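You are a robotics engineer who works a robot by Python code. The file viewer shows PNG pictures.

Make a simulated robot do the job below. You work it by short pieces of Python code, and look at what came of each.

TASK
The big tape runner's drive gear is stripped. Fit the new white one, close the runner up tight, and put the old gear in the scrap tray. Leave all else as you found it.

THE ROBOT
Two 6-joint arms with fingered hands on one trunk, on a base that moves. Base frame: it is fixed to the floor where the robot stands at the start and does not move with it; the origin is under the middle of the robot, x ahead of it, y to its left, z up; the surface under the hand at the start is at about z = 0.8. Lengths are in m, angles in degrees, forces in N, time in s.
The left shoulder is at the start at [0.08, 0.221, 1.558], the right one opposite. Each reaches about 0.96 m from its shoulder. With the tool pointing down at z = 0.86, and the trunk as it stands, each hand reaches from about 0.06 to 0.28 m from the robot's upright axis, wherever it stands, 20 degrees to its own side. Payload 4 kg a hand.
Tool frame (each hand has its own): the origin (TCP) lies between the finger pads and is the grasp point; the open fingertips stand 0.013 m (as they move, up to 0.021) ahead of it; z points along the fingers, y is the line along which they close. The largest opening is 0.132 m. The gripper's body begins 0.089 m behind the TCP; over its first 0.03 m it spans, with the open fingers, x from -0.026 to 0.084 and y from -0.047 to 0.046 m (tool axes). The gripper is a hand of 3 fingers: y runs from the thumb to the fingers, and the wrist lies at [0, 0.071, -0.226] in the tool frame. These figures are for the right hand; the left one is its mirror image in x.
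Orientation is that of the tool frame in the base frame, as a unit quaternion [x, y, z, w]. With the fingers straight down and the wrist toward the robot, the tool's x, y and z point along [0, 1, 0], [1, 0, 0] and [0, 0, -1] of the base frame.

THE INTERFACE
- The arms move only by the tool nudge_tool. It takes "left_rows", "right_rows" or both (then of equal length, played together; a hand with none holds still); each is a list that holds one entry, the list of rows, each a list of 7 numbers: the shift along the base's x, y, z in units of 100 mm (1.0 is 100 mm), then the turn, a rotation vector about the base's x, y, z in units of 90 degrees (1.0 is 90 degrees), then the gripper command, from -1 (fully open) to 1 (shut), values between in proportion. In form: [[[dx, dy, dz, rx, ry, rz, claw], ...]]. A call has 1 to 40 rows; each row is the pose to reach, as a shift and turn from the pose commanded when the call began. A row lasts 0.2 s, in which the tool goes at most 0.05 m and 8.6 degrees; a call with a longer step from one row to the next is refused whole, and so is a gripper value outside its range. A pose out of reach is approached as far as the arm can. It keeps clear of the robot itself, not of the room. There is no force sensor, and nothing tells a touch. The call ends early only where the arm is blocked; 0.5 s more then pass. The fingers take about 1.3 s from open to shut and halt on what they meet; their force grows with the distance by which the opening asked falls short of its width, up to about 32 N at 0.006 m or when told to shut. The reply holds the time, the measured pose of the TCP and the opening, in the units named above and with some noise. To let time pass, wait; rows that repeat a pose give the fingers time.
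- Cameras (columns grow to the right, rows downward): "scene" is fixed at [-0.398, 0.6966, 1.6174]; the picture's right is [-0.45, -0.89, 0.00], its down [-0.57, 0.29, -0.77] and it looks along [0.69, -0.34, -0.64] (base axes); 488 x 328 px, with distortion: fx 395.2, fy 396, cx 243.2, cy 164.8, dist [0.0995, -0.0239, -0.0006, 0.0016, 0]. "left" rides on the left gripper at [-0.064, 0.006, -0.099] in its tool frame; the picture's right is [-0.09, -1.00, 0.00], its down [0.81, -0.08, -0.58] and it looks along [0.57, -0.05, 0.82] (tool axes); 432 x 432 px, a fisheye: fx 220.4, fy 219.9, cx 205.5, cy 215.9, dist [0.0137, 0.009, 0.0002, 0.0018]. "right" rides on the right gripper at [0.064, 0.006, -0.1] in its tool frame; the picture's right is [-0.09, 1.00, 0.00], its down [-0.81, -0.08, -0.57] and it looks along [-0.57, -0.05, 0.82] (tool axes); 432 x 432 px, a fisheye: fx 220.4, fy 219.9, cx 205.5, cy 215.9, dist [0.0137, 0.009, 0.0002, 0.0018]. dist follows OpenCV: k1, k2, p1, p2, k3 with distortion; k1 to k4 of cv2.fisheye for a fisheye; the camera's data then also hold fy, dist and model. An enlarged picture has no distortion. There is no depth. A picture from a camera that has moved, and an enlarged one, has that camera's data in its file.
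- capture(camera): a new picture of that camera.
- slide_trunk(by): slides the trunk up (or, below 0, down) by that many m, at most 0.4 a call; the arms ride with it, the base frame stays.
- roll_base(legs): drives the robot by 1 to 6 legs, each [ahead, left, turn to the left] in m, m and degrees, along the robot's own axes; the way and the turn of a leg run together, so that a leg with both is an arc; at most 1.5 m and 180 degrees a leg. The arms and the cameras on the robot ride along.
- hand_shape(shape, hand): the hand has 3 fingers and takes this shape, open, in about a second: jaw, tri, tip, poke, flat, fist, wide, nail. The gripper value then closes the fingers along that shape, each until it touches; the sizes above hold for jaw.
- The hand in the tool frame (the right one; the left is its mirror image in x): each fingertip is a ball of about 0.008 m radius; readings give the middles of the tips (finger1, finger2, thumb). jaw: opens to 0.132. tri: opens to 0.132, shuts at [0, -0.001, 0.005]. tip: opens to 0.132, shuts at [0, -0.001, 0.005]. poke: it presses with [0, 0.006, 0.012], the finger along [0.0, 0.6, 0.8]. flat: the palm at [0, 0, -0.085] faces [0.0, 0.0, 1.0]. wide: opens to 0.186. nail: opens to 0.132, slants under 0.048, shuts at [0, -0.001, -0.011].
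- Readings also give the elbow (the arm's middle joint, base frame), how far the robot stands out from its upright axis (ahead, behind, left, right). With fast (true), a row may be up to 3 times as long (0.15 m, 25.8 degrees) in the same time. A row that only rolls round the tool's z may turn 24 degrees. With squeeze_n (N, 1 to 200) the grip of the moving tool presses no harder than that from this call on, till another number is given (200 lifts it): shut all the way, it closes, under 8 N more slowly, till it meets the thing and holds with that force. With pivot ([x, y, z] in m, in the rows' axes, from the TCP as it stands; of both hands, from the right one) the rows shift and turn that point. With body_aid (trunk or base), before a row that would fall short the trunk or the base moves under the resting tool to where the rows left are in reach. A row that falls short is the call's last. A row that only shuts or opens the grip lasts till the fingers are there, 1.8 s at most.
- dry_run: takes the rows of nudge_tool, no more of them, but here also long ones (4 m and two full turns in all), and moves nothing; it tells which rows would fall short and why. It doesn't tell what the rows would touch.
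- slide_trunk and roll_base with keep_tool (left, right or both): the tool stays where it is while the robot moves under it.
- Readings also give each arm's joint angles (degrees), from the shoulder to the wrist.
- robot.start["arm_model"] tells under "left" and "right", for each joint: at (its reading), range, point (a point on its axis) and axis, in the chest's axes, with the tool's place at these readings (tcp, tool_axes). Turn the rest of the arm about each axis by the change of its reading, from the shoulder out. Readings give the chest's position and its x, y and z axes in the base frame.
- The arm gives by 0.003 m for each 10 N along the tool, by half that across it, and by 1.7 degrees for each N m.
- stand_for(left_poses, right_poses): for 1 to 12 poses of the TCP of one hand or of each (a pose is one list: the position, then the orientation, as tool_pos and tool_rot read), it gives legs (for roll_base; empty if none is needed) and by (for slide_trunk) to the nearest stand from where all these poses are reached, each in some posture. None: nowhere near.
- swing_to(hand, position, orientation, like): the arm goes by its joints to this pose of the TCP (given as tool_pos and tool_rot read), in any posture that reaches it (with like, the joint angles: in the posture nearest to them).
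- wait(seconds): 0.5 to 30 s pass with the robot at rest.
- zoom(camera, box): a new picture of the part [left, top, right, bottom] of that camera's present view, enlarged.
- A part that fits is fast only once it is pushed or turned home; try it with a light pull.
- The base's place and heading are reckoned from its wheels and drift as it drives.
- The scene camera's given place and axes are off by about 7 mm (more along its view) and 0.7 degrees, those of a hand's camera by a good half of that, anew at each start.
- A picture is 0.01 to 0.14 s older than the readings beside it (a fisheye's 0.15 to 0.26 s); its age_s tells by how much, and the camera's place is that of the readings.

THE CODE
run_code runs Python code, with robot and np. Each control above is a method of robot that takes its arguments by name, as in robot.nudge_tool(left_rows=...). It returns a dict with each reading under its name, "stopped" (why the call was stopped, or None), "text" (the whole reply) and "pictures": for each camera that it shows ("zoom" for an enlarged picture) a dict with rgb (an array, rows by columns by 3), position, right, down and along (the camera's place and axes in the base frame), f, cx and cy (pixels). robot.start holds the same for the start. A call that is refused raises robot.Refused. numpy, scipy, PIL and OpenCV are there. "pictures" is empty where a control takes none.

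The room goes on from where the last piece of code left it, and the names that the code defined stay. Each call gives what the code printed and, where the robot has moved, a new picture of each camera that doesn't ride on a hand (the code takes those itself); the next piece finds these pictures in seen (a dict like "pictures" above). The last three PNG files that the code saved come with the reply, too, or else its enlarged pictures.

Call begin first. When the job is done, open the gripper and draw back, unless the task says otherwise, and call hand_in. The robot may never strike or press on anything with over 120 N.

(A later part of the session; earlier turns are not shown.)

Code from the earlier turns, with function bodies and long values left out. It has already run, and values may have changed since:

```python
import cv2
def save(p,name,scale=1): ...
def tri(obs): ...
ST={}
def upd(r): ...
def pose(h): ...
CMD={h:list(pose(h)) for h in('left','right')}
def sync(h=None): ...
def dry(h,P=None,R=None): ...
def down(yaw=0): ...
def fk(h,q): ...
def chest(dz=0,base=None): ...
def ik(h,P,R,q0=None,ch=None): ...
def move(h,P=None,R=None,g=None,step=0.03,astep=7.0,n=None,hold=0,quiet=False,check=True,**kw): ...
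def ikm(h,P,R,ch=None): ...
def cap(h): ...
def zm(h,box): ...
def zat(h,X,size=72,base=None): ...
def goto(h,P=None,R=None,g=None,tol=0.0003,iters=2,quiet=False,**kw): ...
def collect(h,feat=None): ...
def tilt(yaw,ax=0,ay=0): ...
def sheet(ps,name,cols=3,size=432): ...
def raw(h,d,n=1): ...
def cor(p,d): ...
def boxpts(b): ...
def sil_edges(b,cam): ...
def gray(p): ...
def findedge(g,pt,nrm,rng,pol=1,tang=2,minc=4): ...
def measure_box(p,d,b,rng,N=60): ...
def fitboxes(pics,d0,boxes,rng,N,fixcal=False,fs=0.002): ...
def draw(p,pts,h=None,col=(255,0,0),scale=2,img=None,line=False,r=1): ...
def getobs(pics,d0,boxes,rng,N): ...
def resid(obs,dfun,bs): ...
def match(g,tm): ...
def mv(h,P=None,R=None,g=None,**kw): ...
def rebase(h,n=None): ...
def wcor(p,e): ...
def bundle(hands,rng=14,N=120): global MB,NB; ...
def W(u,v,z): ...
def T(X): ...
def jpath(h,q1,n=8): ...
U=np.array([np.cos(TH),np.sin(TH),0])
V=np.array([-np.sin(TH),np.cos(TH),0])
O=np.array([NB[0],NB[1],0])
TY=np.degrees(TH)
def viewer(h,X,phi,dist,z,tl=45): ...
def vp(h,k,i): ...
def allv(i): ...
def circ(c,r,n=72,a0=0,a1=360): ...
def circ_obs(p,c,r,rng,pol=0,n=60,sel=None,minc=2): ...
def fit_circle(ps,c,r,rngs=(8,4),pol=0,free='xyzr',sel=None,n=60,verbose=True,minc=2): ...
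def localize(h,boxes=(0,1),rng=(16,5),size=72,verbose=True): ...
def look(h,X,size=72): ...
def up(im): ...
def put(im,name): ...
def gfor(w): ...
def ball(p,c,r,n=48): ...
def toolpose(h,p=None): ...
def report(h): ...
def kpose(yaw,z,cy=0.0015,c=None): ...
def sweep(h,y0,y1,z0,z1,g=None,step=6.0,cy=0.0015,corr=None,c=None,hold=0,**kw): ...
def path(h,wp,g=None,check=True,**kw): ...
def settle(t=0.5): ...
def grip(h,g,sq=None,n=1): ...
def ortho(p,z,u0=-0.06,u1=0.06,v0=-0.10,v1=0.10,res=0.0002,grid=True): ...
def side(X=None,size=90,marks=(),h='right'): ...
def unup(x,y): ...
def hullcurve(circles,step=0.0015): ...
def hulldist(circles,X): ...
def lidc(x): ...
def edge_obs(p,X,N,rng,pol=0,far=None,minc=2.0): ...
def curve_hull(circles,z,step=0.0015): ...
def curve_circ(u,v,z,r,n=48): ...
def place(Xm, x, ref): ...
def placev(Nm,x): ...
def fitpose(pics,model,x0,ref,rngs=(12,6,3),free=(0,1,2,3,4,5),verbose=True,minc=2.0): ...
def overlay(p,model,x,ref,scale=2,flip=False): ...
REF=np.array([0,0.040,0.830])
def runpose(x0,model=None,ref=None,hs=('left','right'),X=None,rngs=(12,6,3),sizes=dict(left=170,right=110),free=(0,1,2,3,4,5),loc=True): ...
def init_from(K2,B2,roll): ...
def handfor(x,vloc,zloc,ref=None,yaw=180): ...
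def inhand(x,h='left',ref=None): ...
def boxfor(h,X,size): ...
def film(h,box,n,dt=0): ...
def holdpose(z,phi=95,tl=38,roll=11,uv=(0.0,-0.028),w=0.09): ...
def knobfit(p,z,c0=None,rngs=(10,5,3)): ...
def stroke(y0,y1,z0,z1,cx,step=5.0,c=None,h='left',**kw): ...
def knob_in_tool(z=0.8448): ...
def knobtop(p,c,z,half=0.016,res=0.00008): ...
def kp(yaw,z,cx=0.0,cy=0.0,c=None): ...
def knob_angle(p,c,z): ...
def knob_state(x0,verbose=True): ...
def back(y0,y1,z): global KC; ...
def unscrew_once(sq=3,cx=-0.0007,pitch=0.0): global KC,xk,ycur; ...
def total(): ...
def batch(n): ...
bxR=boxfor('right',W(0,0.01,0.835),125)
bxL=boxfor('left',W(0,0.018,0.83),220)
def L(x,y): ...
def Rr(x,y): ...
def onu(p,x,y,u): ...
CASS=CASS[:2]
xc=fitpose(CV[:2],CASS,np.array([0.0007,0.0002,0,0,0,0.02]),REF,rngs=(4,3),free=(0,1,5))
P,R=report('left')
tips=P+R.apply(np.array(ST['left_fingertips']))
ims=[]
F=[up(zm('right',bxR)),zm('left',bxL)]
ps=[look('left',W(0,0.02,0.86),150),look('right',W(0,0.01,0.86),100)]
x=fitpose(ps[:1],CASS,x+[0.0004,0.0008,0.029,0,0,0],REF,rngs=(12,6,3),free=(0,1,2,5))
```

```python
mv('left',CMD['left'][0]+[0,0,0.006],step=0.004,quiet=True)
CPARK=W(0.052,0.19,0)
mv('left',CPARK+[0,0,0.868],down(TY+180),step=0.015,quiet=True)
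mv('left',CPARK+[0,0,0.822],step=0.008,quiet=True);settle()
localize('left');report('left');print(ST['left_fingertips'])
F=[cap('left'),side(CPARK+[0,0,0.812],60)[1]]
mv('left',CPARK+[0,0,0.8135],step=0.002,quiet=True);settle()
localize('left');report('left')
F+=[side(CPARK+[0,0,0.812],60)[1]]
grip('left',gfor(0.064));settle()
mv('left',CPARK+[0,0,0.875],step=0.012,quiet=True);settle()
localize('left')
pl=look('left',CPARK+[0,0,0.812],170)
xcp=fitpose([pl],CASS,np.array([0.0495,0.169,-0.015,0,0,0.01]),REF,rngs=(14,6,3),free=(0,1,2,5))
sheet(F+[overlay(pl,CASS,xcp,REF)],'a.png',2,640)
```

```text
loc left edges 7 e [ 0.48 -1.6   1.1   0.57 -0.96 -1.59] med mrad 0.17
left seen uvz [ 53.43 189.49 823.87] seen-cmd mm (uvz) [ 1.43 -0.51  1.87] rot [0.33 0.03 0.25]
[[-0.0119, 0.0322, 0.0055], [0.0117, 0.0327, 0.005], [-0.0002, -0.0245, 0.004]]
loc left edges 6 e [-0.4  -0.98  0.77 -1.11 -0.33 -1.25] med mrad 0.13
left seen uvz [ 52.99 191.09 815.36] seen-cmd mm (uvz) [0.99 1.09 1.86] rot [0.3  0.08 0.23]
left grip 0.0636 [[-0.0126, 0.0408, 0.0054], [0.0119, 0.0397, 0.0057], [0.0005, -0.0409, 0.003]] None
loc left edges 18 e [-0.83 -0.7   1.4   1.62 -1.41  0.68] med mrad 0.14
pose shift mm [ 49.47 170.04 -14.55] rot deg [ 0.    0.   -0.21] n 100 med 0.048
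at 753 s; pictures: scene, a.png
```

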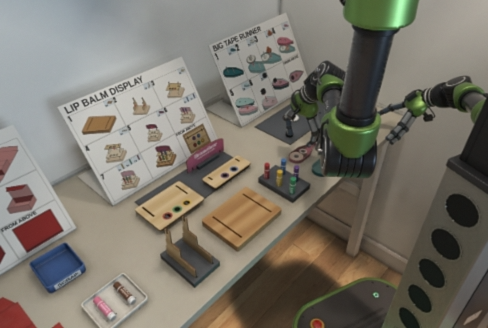

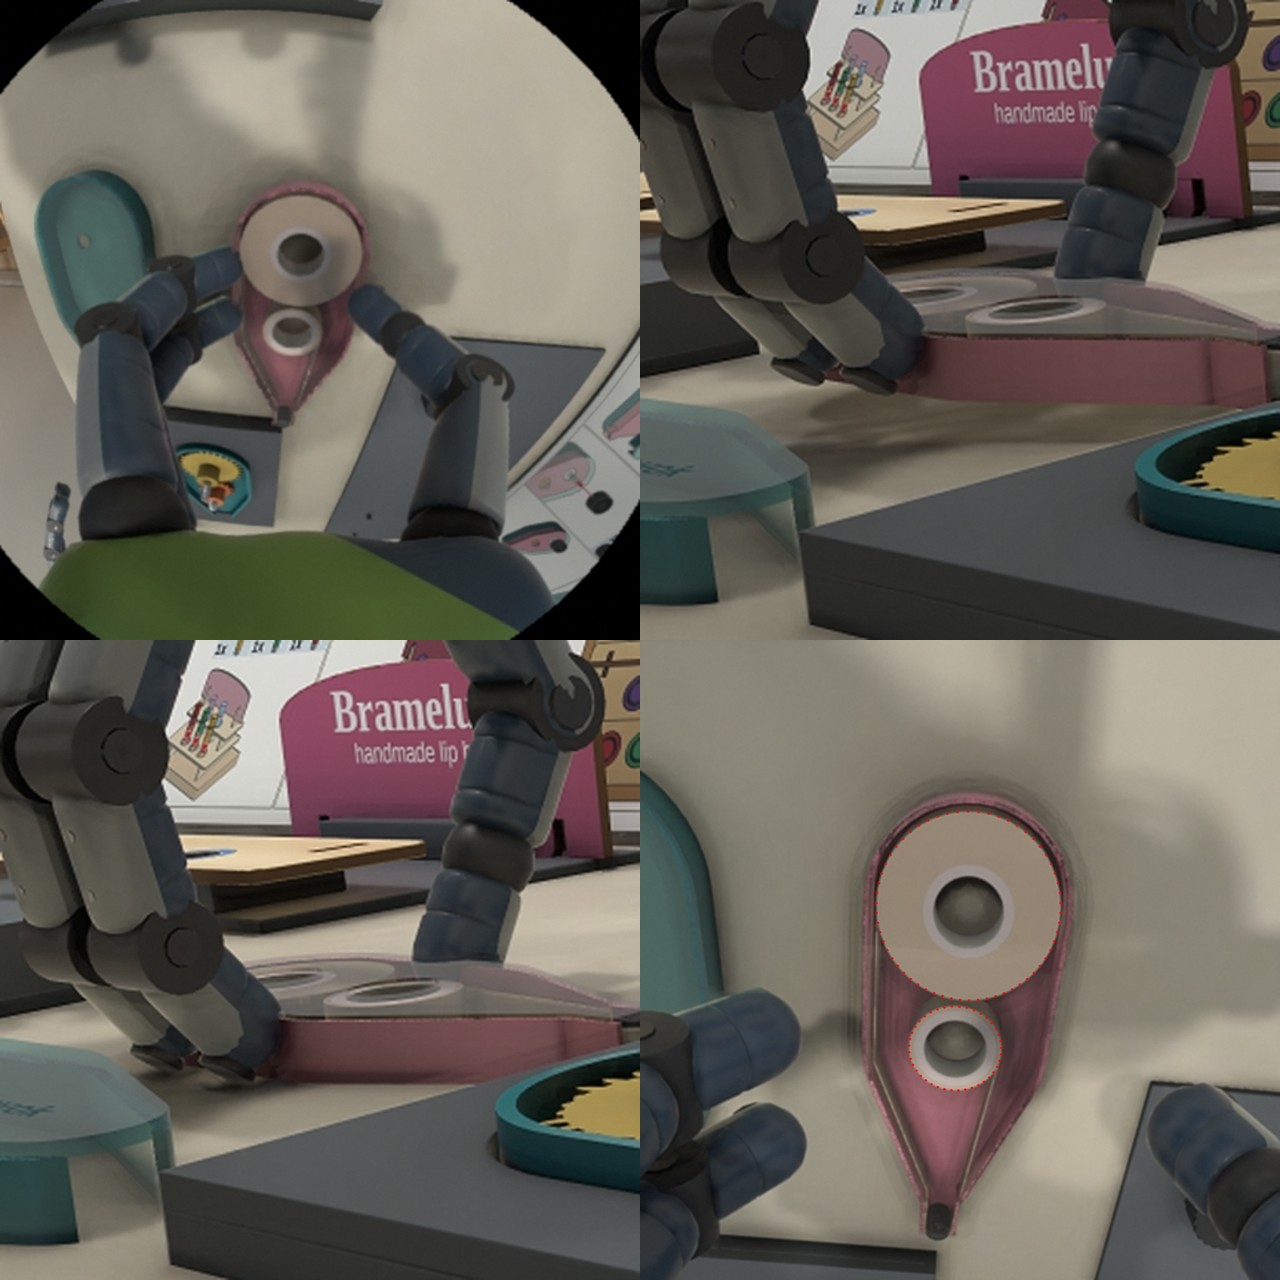

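```python
mv('left',W(0,-0.005,0.872),g=gfor(0.09),step=0.025,quiet=True);settle()
localize('left');localize('right')
GV=[look('left',W(0,0.028,0.815),130),look('right',W(0,0.025,0.82),72)]
save(GV[0],'a.png',2);put(up(cv2.resize(GV[1]['rgb'],None,fx=2,fy=2,interpolation=cv2.INTER_CUBIC)),'b.png')
put(ortho(GV[0],0.8145,-0.035,0.035,-0.02,0.075,0.0001),'c.png')
```

```text
loc left edges 13 e [ 0.47 -0.03 -0.19  1.62 -1.92  0.92] med mrad 0.13
loc right edges 26 e [ 0.22  0.51  1.41 -1.56  0.97  0.14] med mrad 0.13
at 756 s; pictures: scene, a.png, b.png, c.png
```

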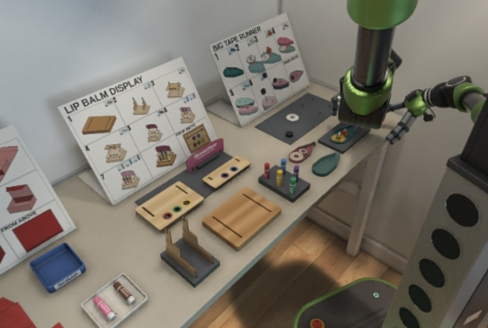

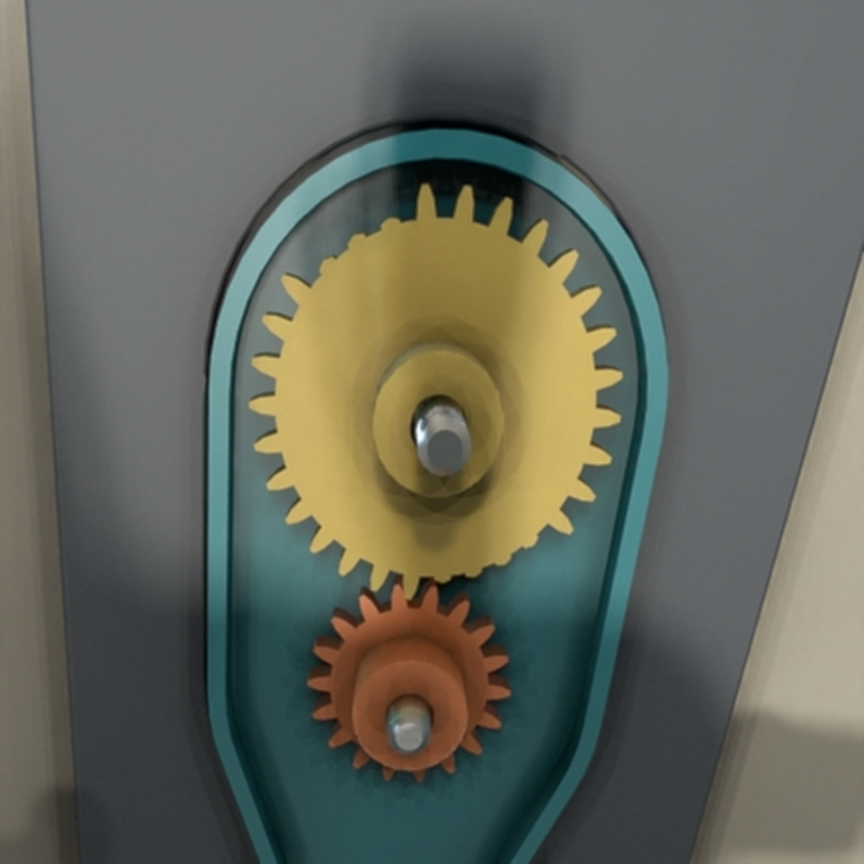

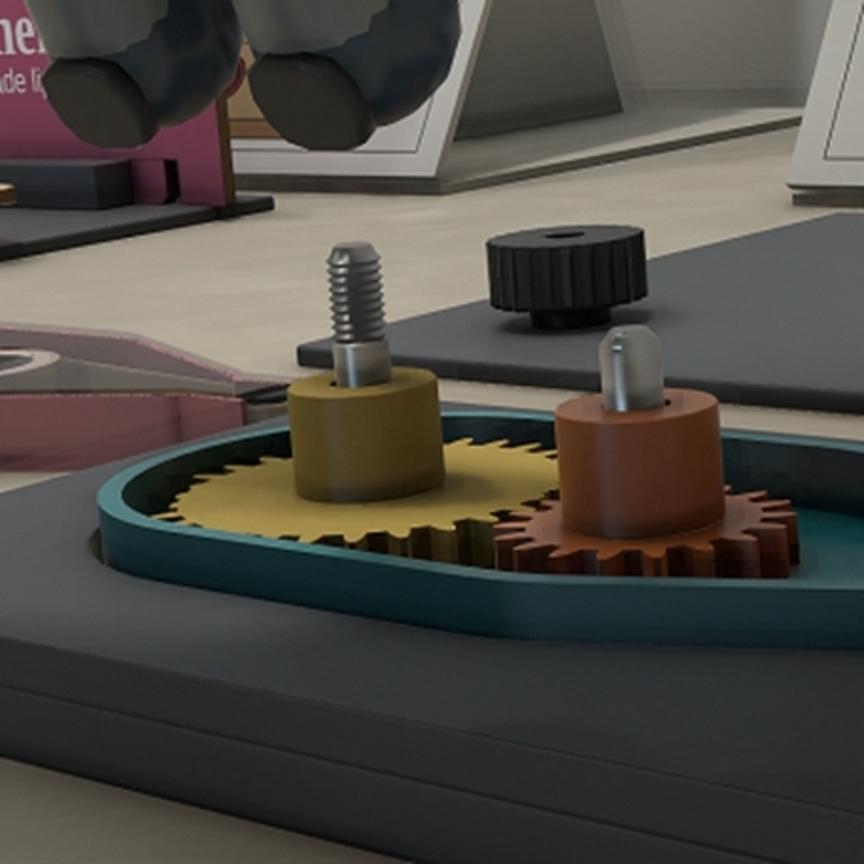

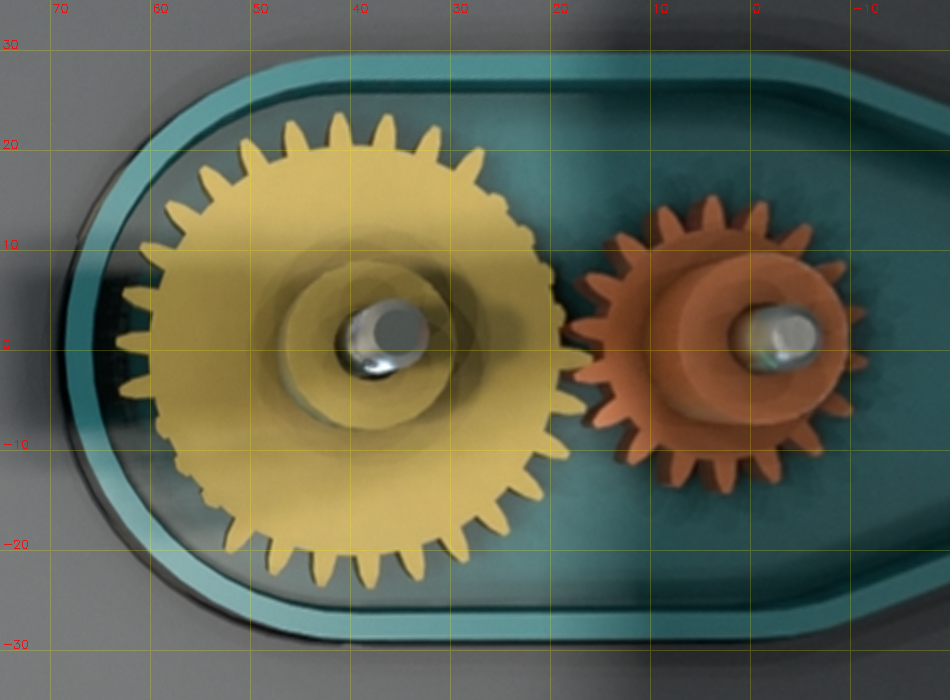

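```python
def H2(x,y): return x/2-0.25,y/2-0.25
TA_,e=tri([(GV[0],*H2(446,446)),(GV[1],*unup(353,244))]);print('postA top',T(TA_)*1000,e)
TB_,e=tri([(GV[0],*H2(406,736)),(GV[1],*unup(631,326))]);print('postB top',T(TB_)*1000,e)
hb,hr=fit_circle([GV[0]],W(0,0.0397,0.825),0.008,pol=0,free='xyr',rngs=(4,3),minc=0.8)
print('hub top z',onu(GV[1],*unup(365,407),-0.006),'hub foot',onu(GV[1],*unup(372,502),-0.006))
BASE=[(curve_hull([(0,0.040,0.0288),(0,0.00106,0.0288),(0,-0.0468,0.012)],0.816),0,None),(curve_hull([(0,0.040,0.0262),(0,0.00106,0.0262),(0,-0.0468,0.0094)],0.816),1,None)]
BASE=[((m[0][m[0][:,1]>-0.035],m[1][m[0][:,1]>-0.035]),pol,far) for m,pol,far in BASE];BASE[0]=(BASE[0][0],-1,None)
xb=fitpose(GV[:1],BASE,np.zeros(6),REF,rngs=(5,3),free=(0,1,5))
HC=np.r_[hb[:2],0]
mv('left',HC-U*0.001+[0,0,0.852],down(TY+180),g=gfor(0.025),step=0.015,quiet=True)
mv('left',HC-U*0.001+[0,0,0.8300],step=0.004,quiet=True);settle()
localize('left');P,R=report('left');print(ST['left_fingertips'])
bxR=boxfor('right',W(0,0.035,0.828),80);bxL=boxfor('left',W(0,0.04,0.822),140)
sheet([overlay(GV[0],BASE,xb,REF),up(zm('right',bxR)),zm('left',bxL)],'a.png',2,700)
```

```text
postA top [  0.5888  39.5923 840.0638] [np.float64(0.00025230863272454157), np.float64(0.0002523086327244062)]
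postB top [  0.2817   2.8972 833.2101] [np.float64(0.0004113971405069496), np.float64(0.00041139714050710663)]
circle [ 0.4452 -0.0892  0.825 ] uv [  0.07  39.51 825.  ] r 7.93 n 52 med 0.05
hub top z [ -6.      32.9029 824.5154] hub foot [ -6.      33.0901 814.5331]
pose shift mm [ 0.22 -0.34  0.  ] rot deg [0.   0.   0.02] n 289 med 0.093
loc left edges 16 e [ 0.57 -0.03 -0.11 -0.06 -0.69  0.72] med mrad 0.06
left seen uvz [ -0.41  39.26 831.06] seen-cmd mm (uvz) [ 0.52 -0.25  1.06] rot [0.44 0.02 0.39]
[[-0.0122, 0.0212, 0.0057], [0.0115, 0.0198, 0.0063], [-0.0001, -0.0225, 0.0034]]
at 760 s; pictures: scene, a.png
```

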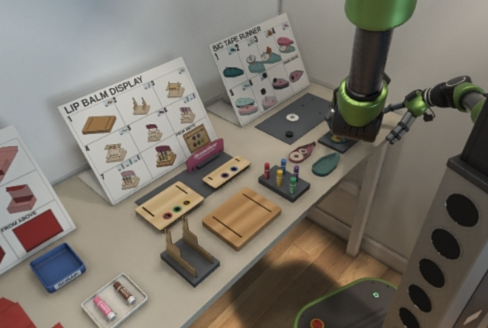

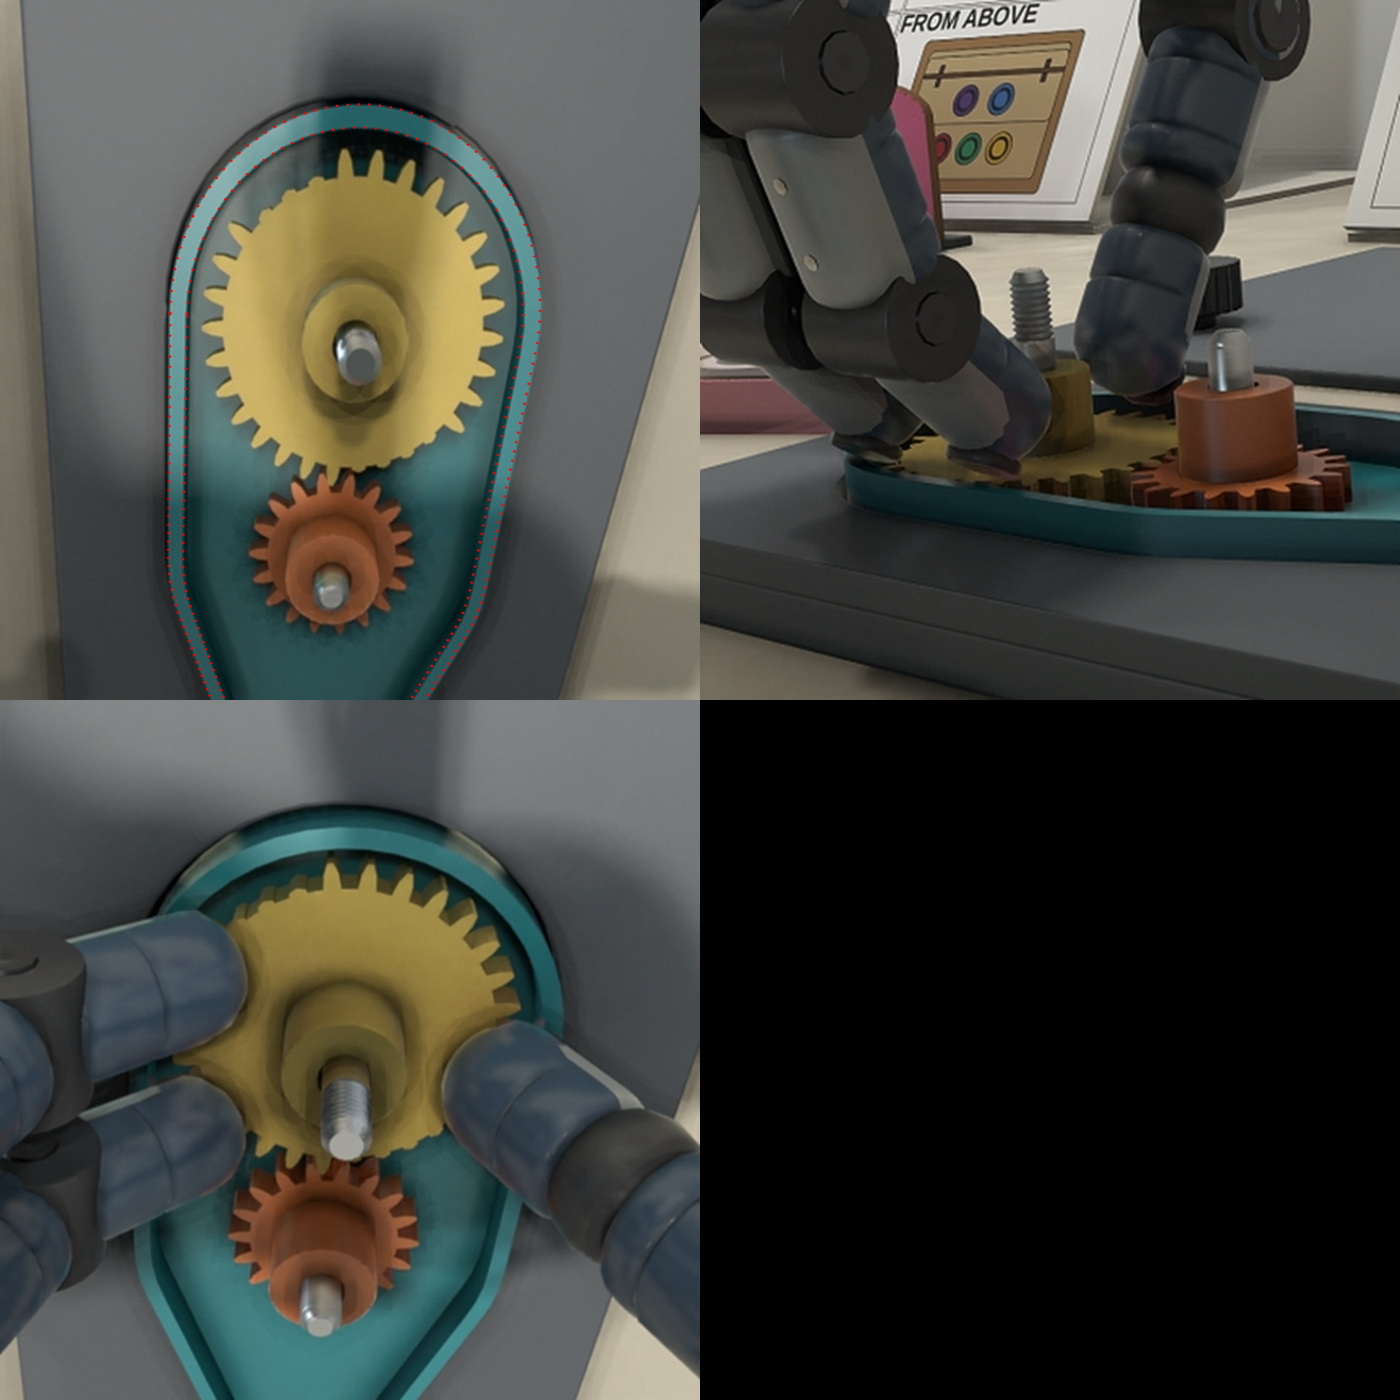

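```python
Rgear=tilt(TY+180,-4,0); print(T(Rgear.apply([0,-0.016,0])+O))
mv('left',CMD['left'][0],Rgear,g=gfor(0.021),quiet=True);settle()
F=[]
for k in range(4):
    localize('left',verbose=False);P,R=report('left');print('   ',T(P+R.apply(ST['left_fingertips']))[:,2],ST['left_fingertips'])
    F.append(side(W(0,0.035,0.822),55)[1])
    if k<3: mv('left',CMD['left'][0]+[0,0,-0.001],n=1,quiet=True);settle()
sheet(F,'a.png',2,700)
```

```text
[ 0.016   0.     -0.0011]
left seen uvz [ -0.12  38.98 831.85] seen-cmd mm (uvz) [ 0.82 -0.53  1.85] rot [ 0.19 -0.02  0.34]
    [0.8285 0.8265 0.8263] [[-0.0124, 0.0185, 0.0047], [0.0121, 0.0179, 0.0066], [0.0003, -0.0207, 0.0041]]
left seen uvz [  0.36  38.64 831.14] seen-cmd mm (uvz) [ 1.29 -0.87  2.14] rot [ 0.2  -0.14  0.36]
    [0.8277 0.8257 0.8255] [[-0.0124, 0.0185, 0.0047], [0.0121, 0.0179, 0.0066], [-0.0008, -0.0186, 0.0044]]
left seen uvz [  1.07  38.71 830.64] seen-cmd mm (uvz) [ 2.   -0.8   2.64] rot [ 0.22 -0.14  0.33]
    [0.8272 0.8252 0.825 ] [[-0.0124, 0.0185, 0.0047], [0.0121, 0.0179, 0.0066], [-0.0008, -0.0186, 0.0044]]
left seen uvz [  0.65  38.6  830.78] seen-cmd mm (uvz) [ 1.58 -0.91  3.78] rot [ 0.24 -0.3   0.35]
    [0.8273 0.8253 0.8252] [[-0.0124, 0.0185, 0.0047], [0.0121, 0.0179, 0.0066], [-0.0008, -0.0186, 0.0044]]
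at 764 s; pictures: scene, a.png
```

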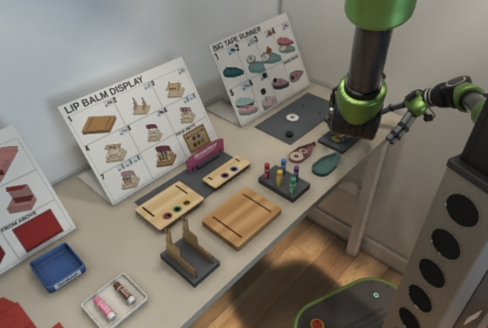

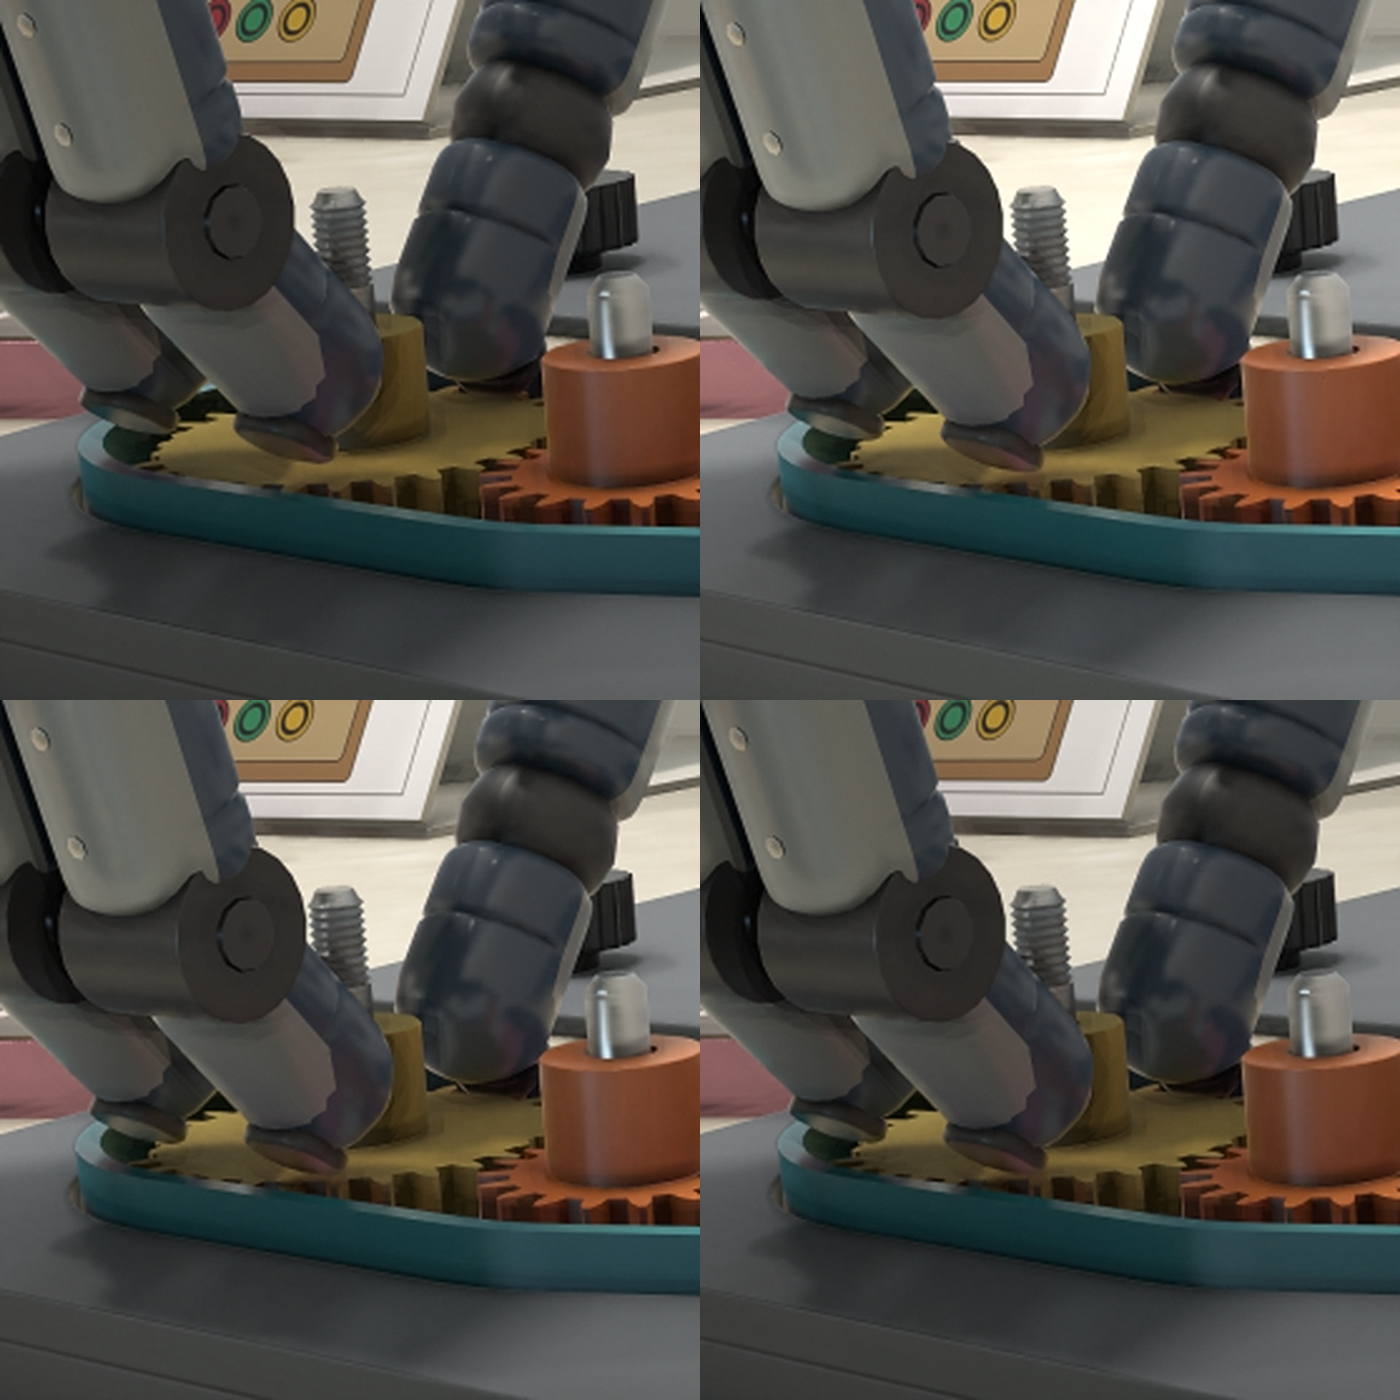

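```python
mv('left',CMD['left'][0]+[0,0,0.0016]-U*0.0008+V*0.0007,n=1,quiet=True);settle()
localize('left',verbose=False);P,R=report('left')
grip('left',1,1);F=[]
for k in range(2):
    settle(1);print(ST['left_grip_width'],ST['left_fingertips']);F+=[side(W(0,0.035,0.822),55)[1],zm('left',bxL)]
sheet(F,'a.png',2,700)
```

```text
left seen uvz [ -0.76  40.95 831.59] seen-cmd mm (uvz) [0.97 0.74 2.99] rot [-0.12 -0.13  0.13]
left grip 0.0076 [[-0.0115, 0.0081, 0.0062], [0.0128, 0.0103, 0.0057], [-0.0001, -0.0173, 0.0034]] None
0.0078 [[-0.0114, 0.0088, 0.0045], [0.0126, 0.0083, 0.006], [-0.0001, -0.0173, 0.0034]]
0.0078 [[-0.0114, 0.0088, 0.0045], [0.0126, 0.0083, 0.006], [-0.0001, -0.0173, 0.0034]]
at 768 s; pictures: scene, a.png
```

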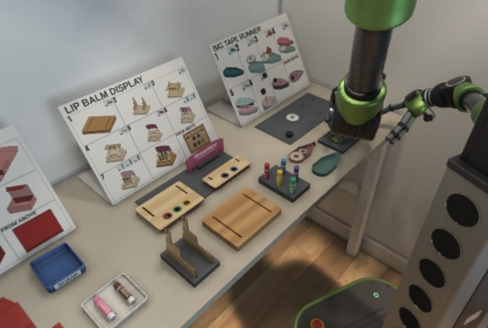

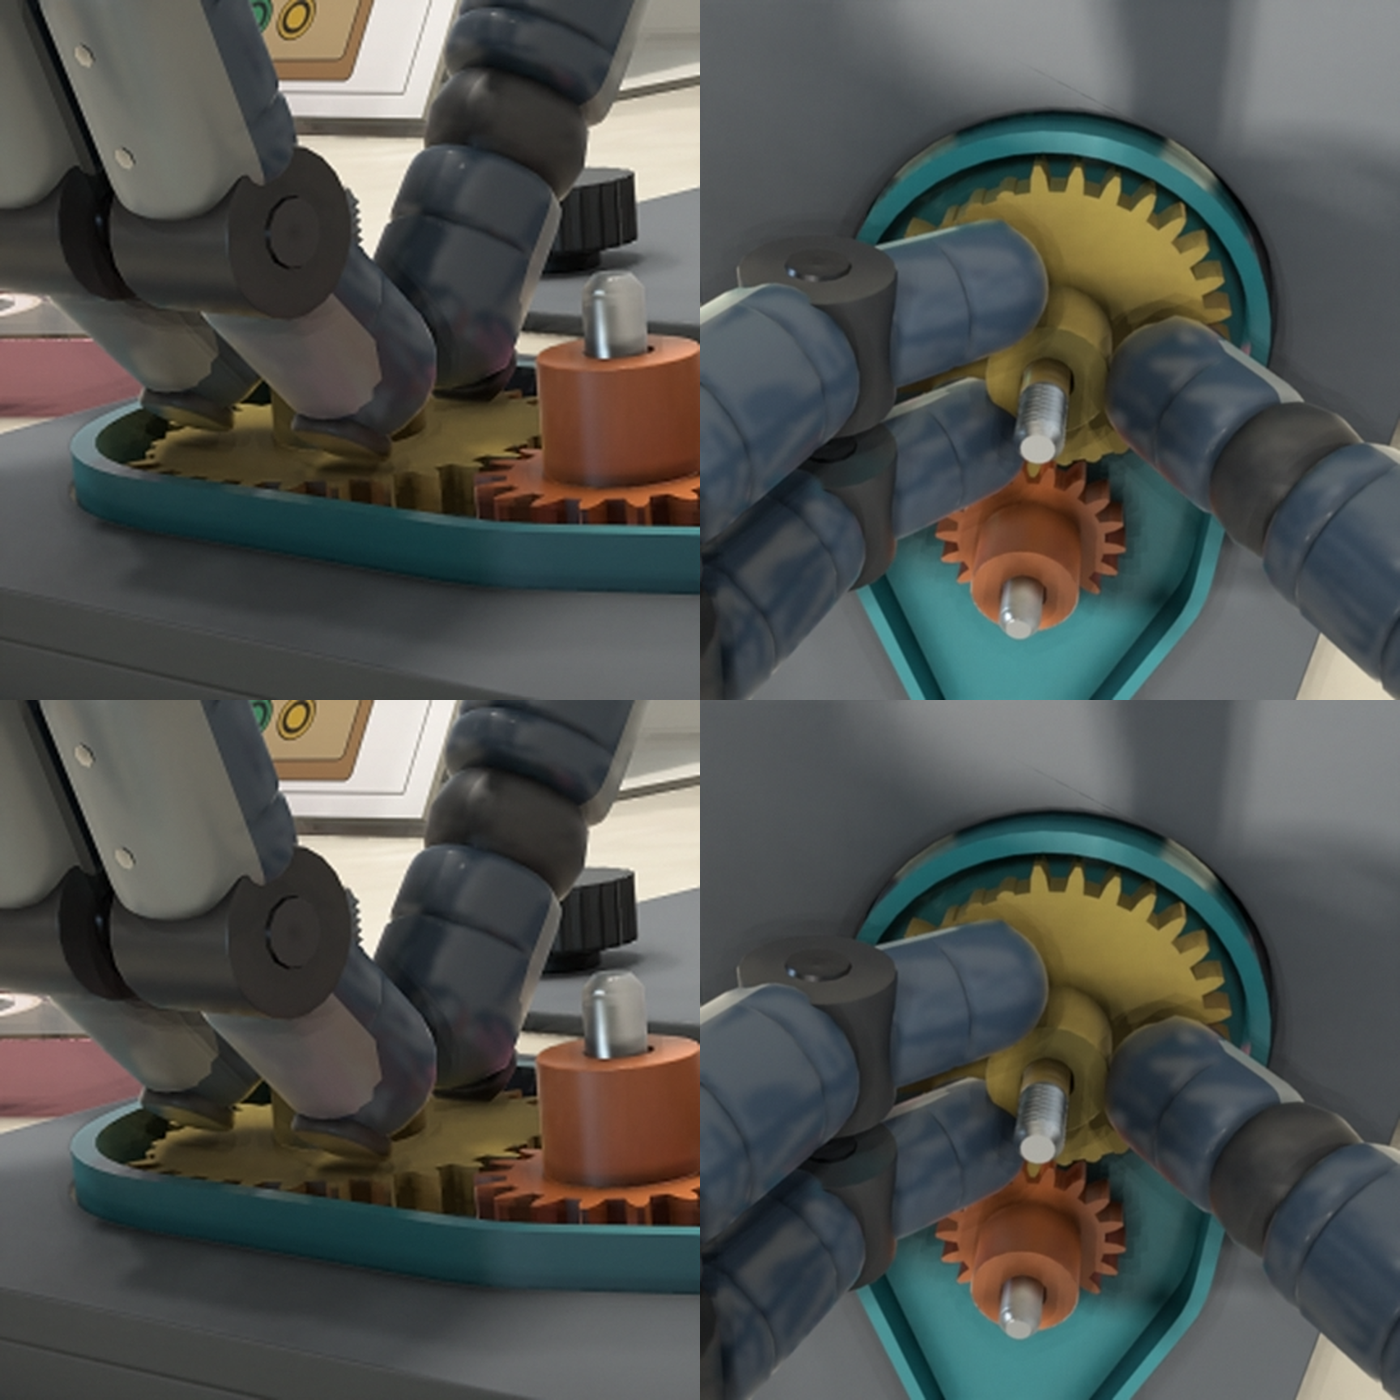

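```python
F=[]
for k in range(2):
    mv('left',CMD['left'][0]+[0,0,0.003],step=0.0015,quiet=True);settle()
    print(ST['left_grip_width'],ST['left_fingertips']);F+=[side(W(0,0.035,0.822),55)[1],zm('left',bxL)]
sheet(F,'a.png',2,700)
```

```text
0.0076 [[-0.0119, 0.0079, 0.0049], [0.0121, 0.0084, 0.0052], [-0.0001, -0.0173, 0.0034]]
0.0078 [[-0.0119, 0.0079, 0.0049], [0.0121, 0.0084, 0.0052], [-0.0001, -0.0173, 0.0034]]
at 771 s; pictures: scene, a.png
```

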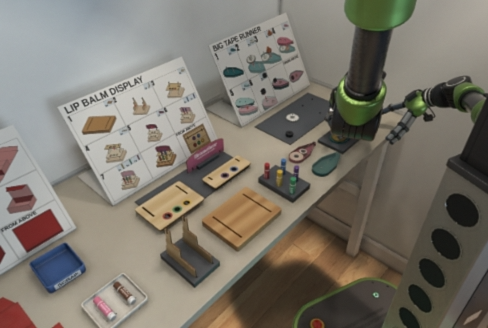

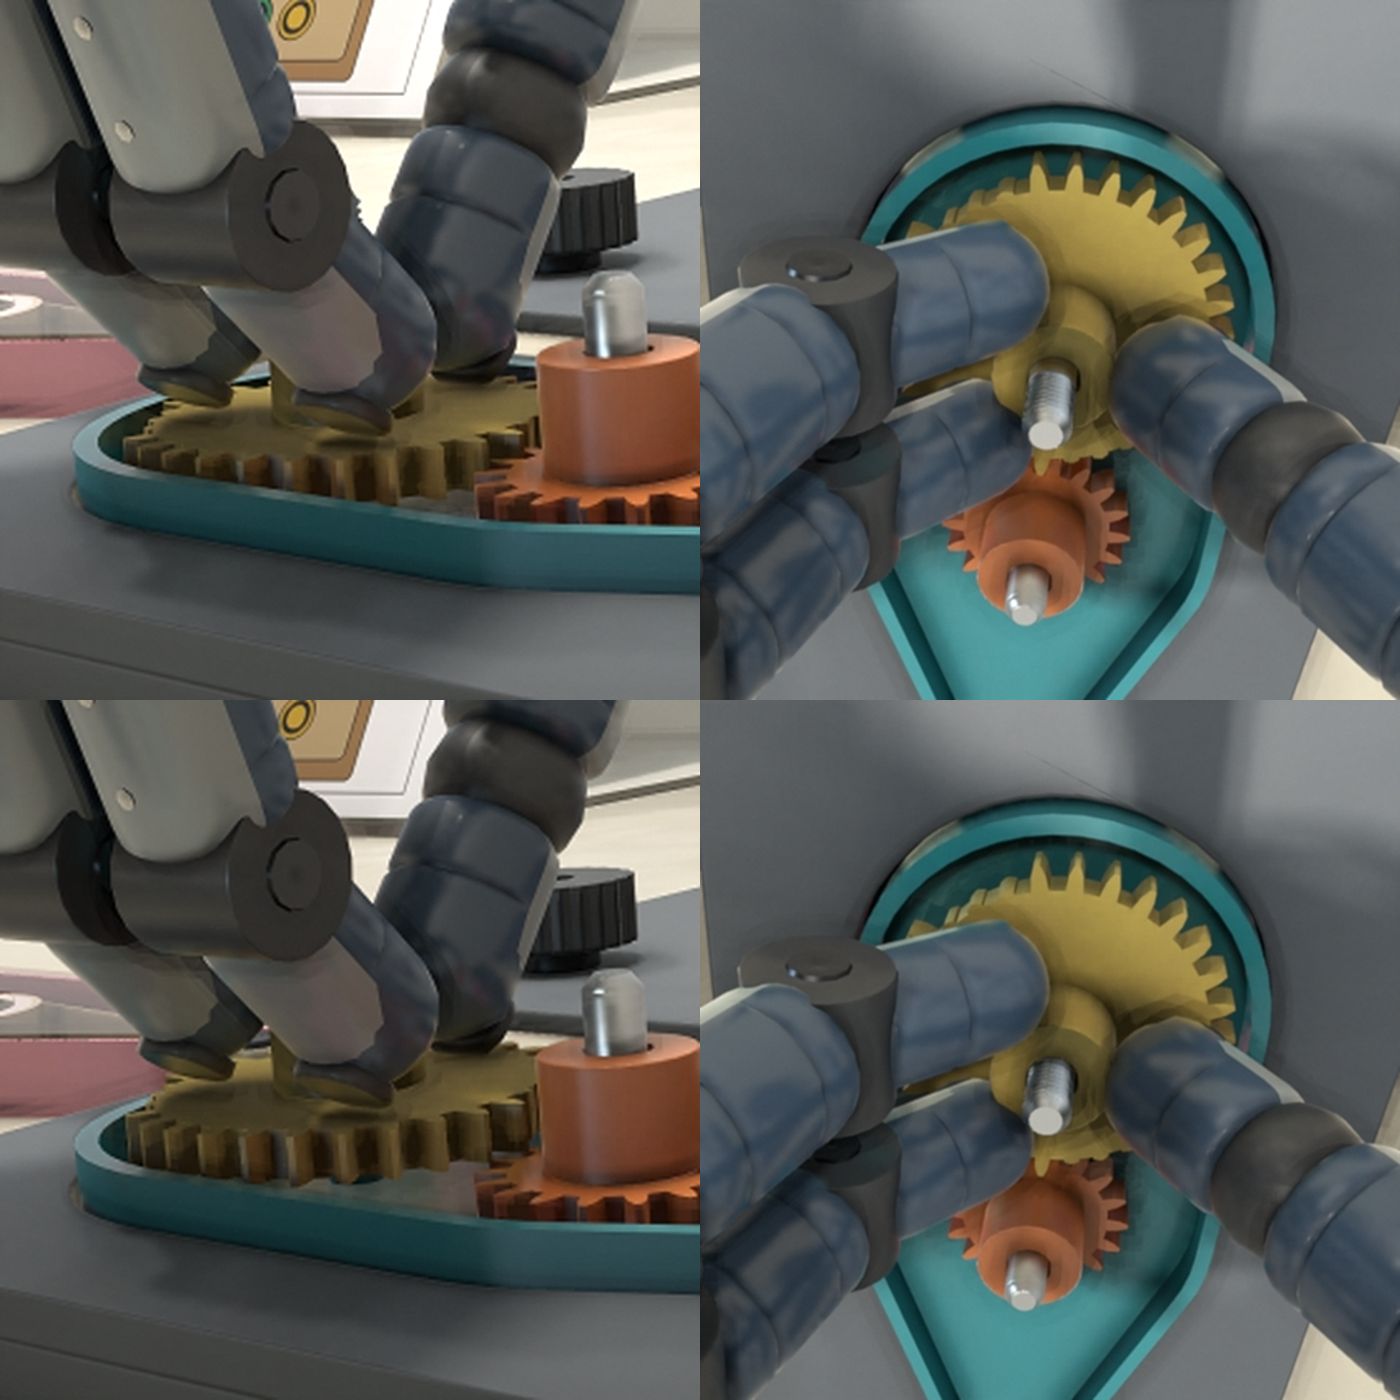

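```python
F=[]
for dz in (0.010,0.010,0.014):
    mv('left',CMD['left'][0]+[0,0,dz],step=0.002,quiet=True);settle()
    print(ST['left_grip_width'],ST['left_fingertips']);F+=[side(W(0,0.035,0.838),85)[1],zm('left',bxL)]
sheet(F,'a.png',2,560)
```

```text
0.0078 [[-0.0116, 0.0098, 0.0049], [0.0121, 0.0084, 0.0052], [-0.0001, -0.0173, 0.0034]]
0.0079 [[-0.0116, 0.0098, 0.0049], [0.0121, 0.0084, 0.0052], [-0.0001, -0.0173, 0.0034]]
0.0079 [[-0.0116, 0.0098, 0.0049], [0.0121, 0.0084, 0.0052], [-0.0001, -0.0173, 0.0034]]
at 777 s; pictures: scene, a.png
```

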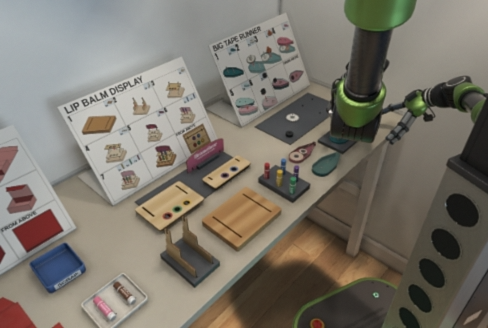

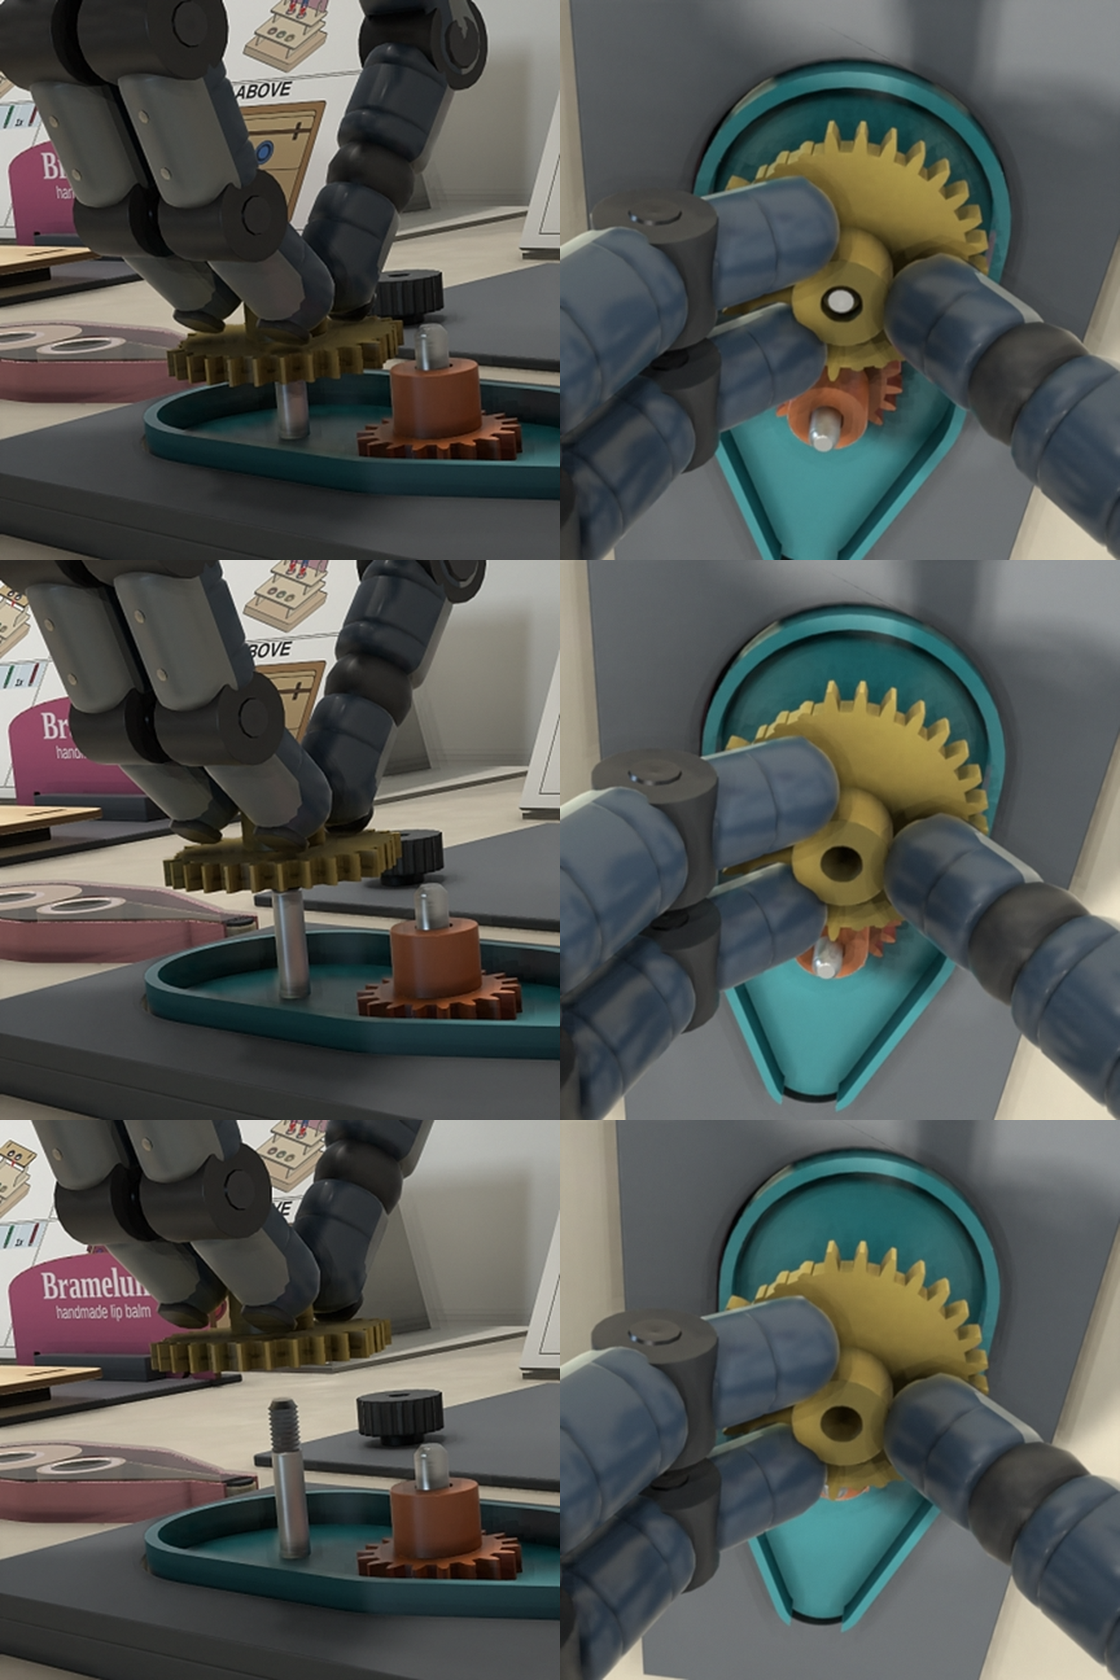

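```python
OPARK=W(0.208,0.122,0)
mv('left',CMD['left'][0]+[0,0,0.006],step=0.004,quiet=True)
mv('left',OPARK+[0,0,0.872],step=0.012,quiet=True)
mv('left',OPARK+[0,0,0.830],step=0.006,quiet=True);settle()
localize('left');P,R=report('left');print(ST['left_fingertips'])
F=[side(OPARK+[0,0,0.815],45)[1]]
mv('left',CMD['left'][0]+[0,0,0.8248-P[2]],step=0.002,quiet=True);settle()
F+=[side(OPARK+[0,0,0.815],45)[1]]
grip('left',gfor(0.026));settle()
mv('left',OPARK+[0,0,0.872],step=0.008,quiet=True)
GN=W(0.2,0.036,0)
mv('left',GN+V*(-0.02)+[0,0,0.872],down(TY+180),g=gfor(0.06),step=0.02,quiet=True);settle()
localize('left');report('left')
pg=look('left',GN+[0,0,0.81],100)
sheet(F+[cap('left'),pg],'a.png',2,640)
```

```text
loc left edges 12 e [-0.27 -0.88  0.38  0.05  0.79  1.45] med mrad 0.19
left seen uvz [208.56 122.89 830.48] seen-cmd mm (uvz) [0.56 0.89 0.48] rot [ 0.09 -0.02  0.34]
[[-0.0116, 0.0098, 0.0049], [0.0121, 0.0084, 0.0052], [-0.0001, -0.0173, 0.0034]]
left grip 0.0265 [[-0.0124, 0.0213, 0.005], [0.0123, 0.0208, 0.0058], [0.0006, -0.0232, 0.0044]] None
loc left edges 10 e [-0.11 -1.17  0.29  1.07 -1.92  0.48] med mrad 0.16
left seen uvz [200.57  15.52 873.64] seen-cmd mm (uvz) [ 0.57 -0.48  1.64] rot [0.07 0.01 0.39]
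at 791 s; pictures: scene, a.png
```

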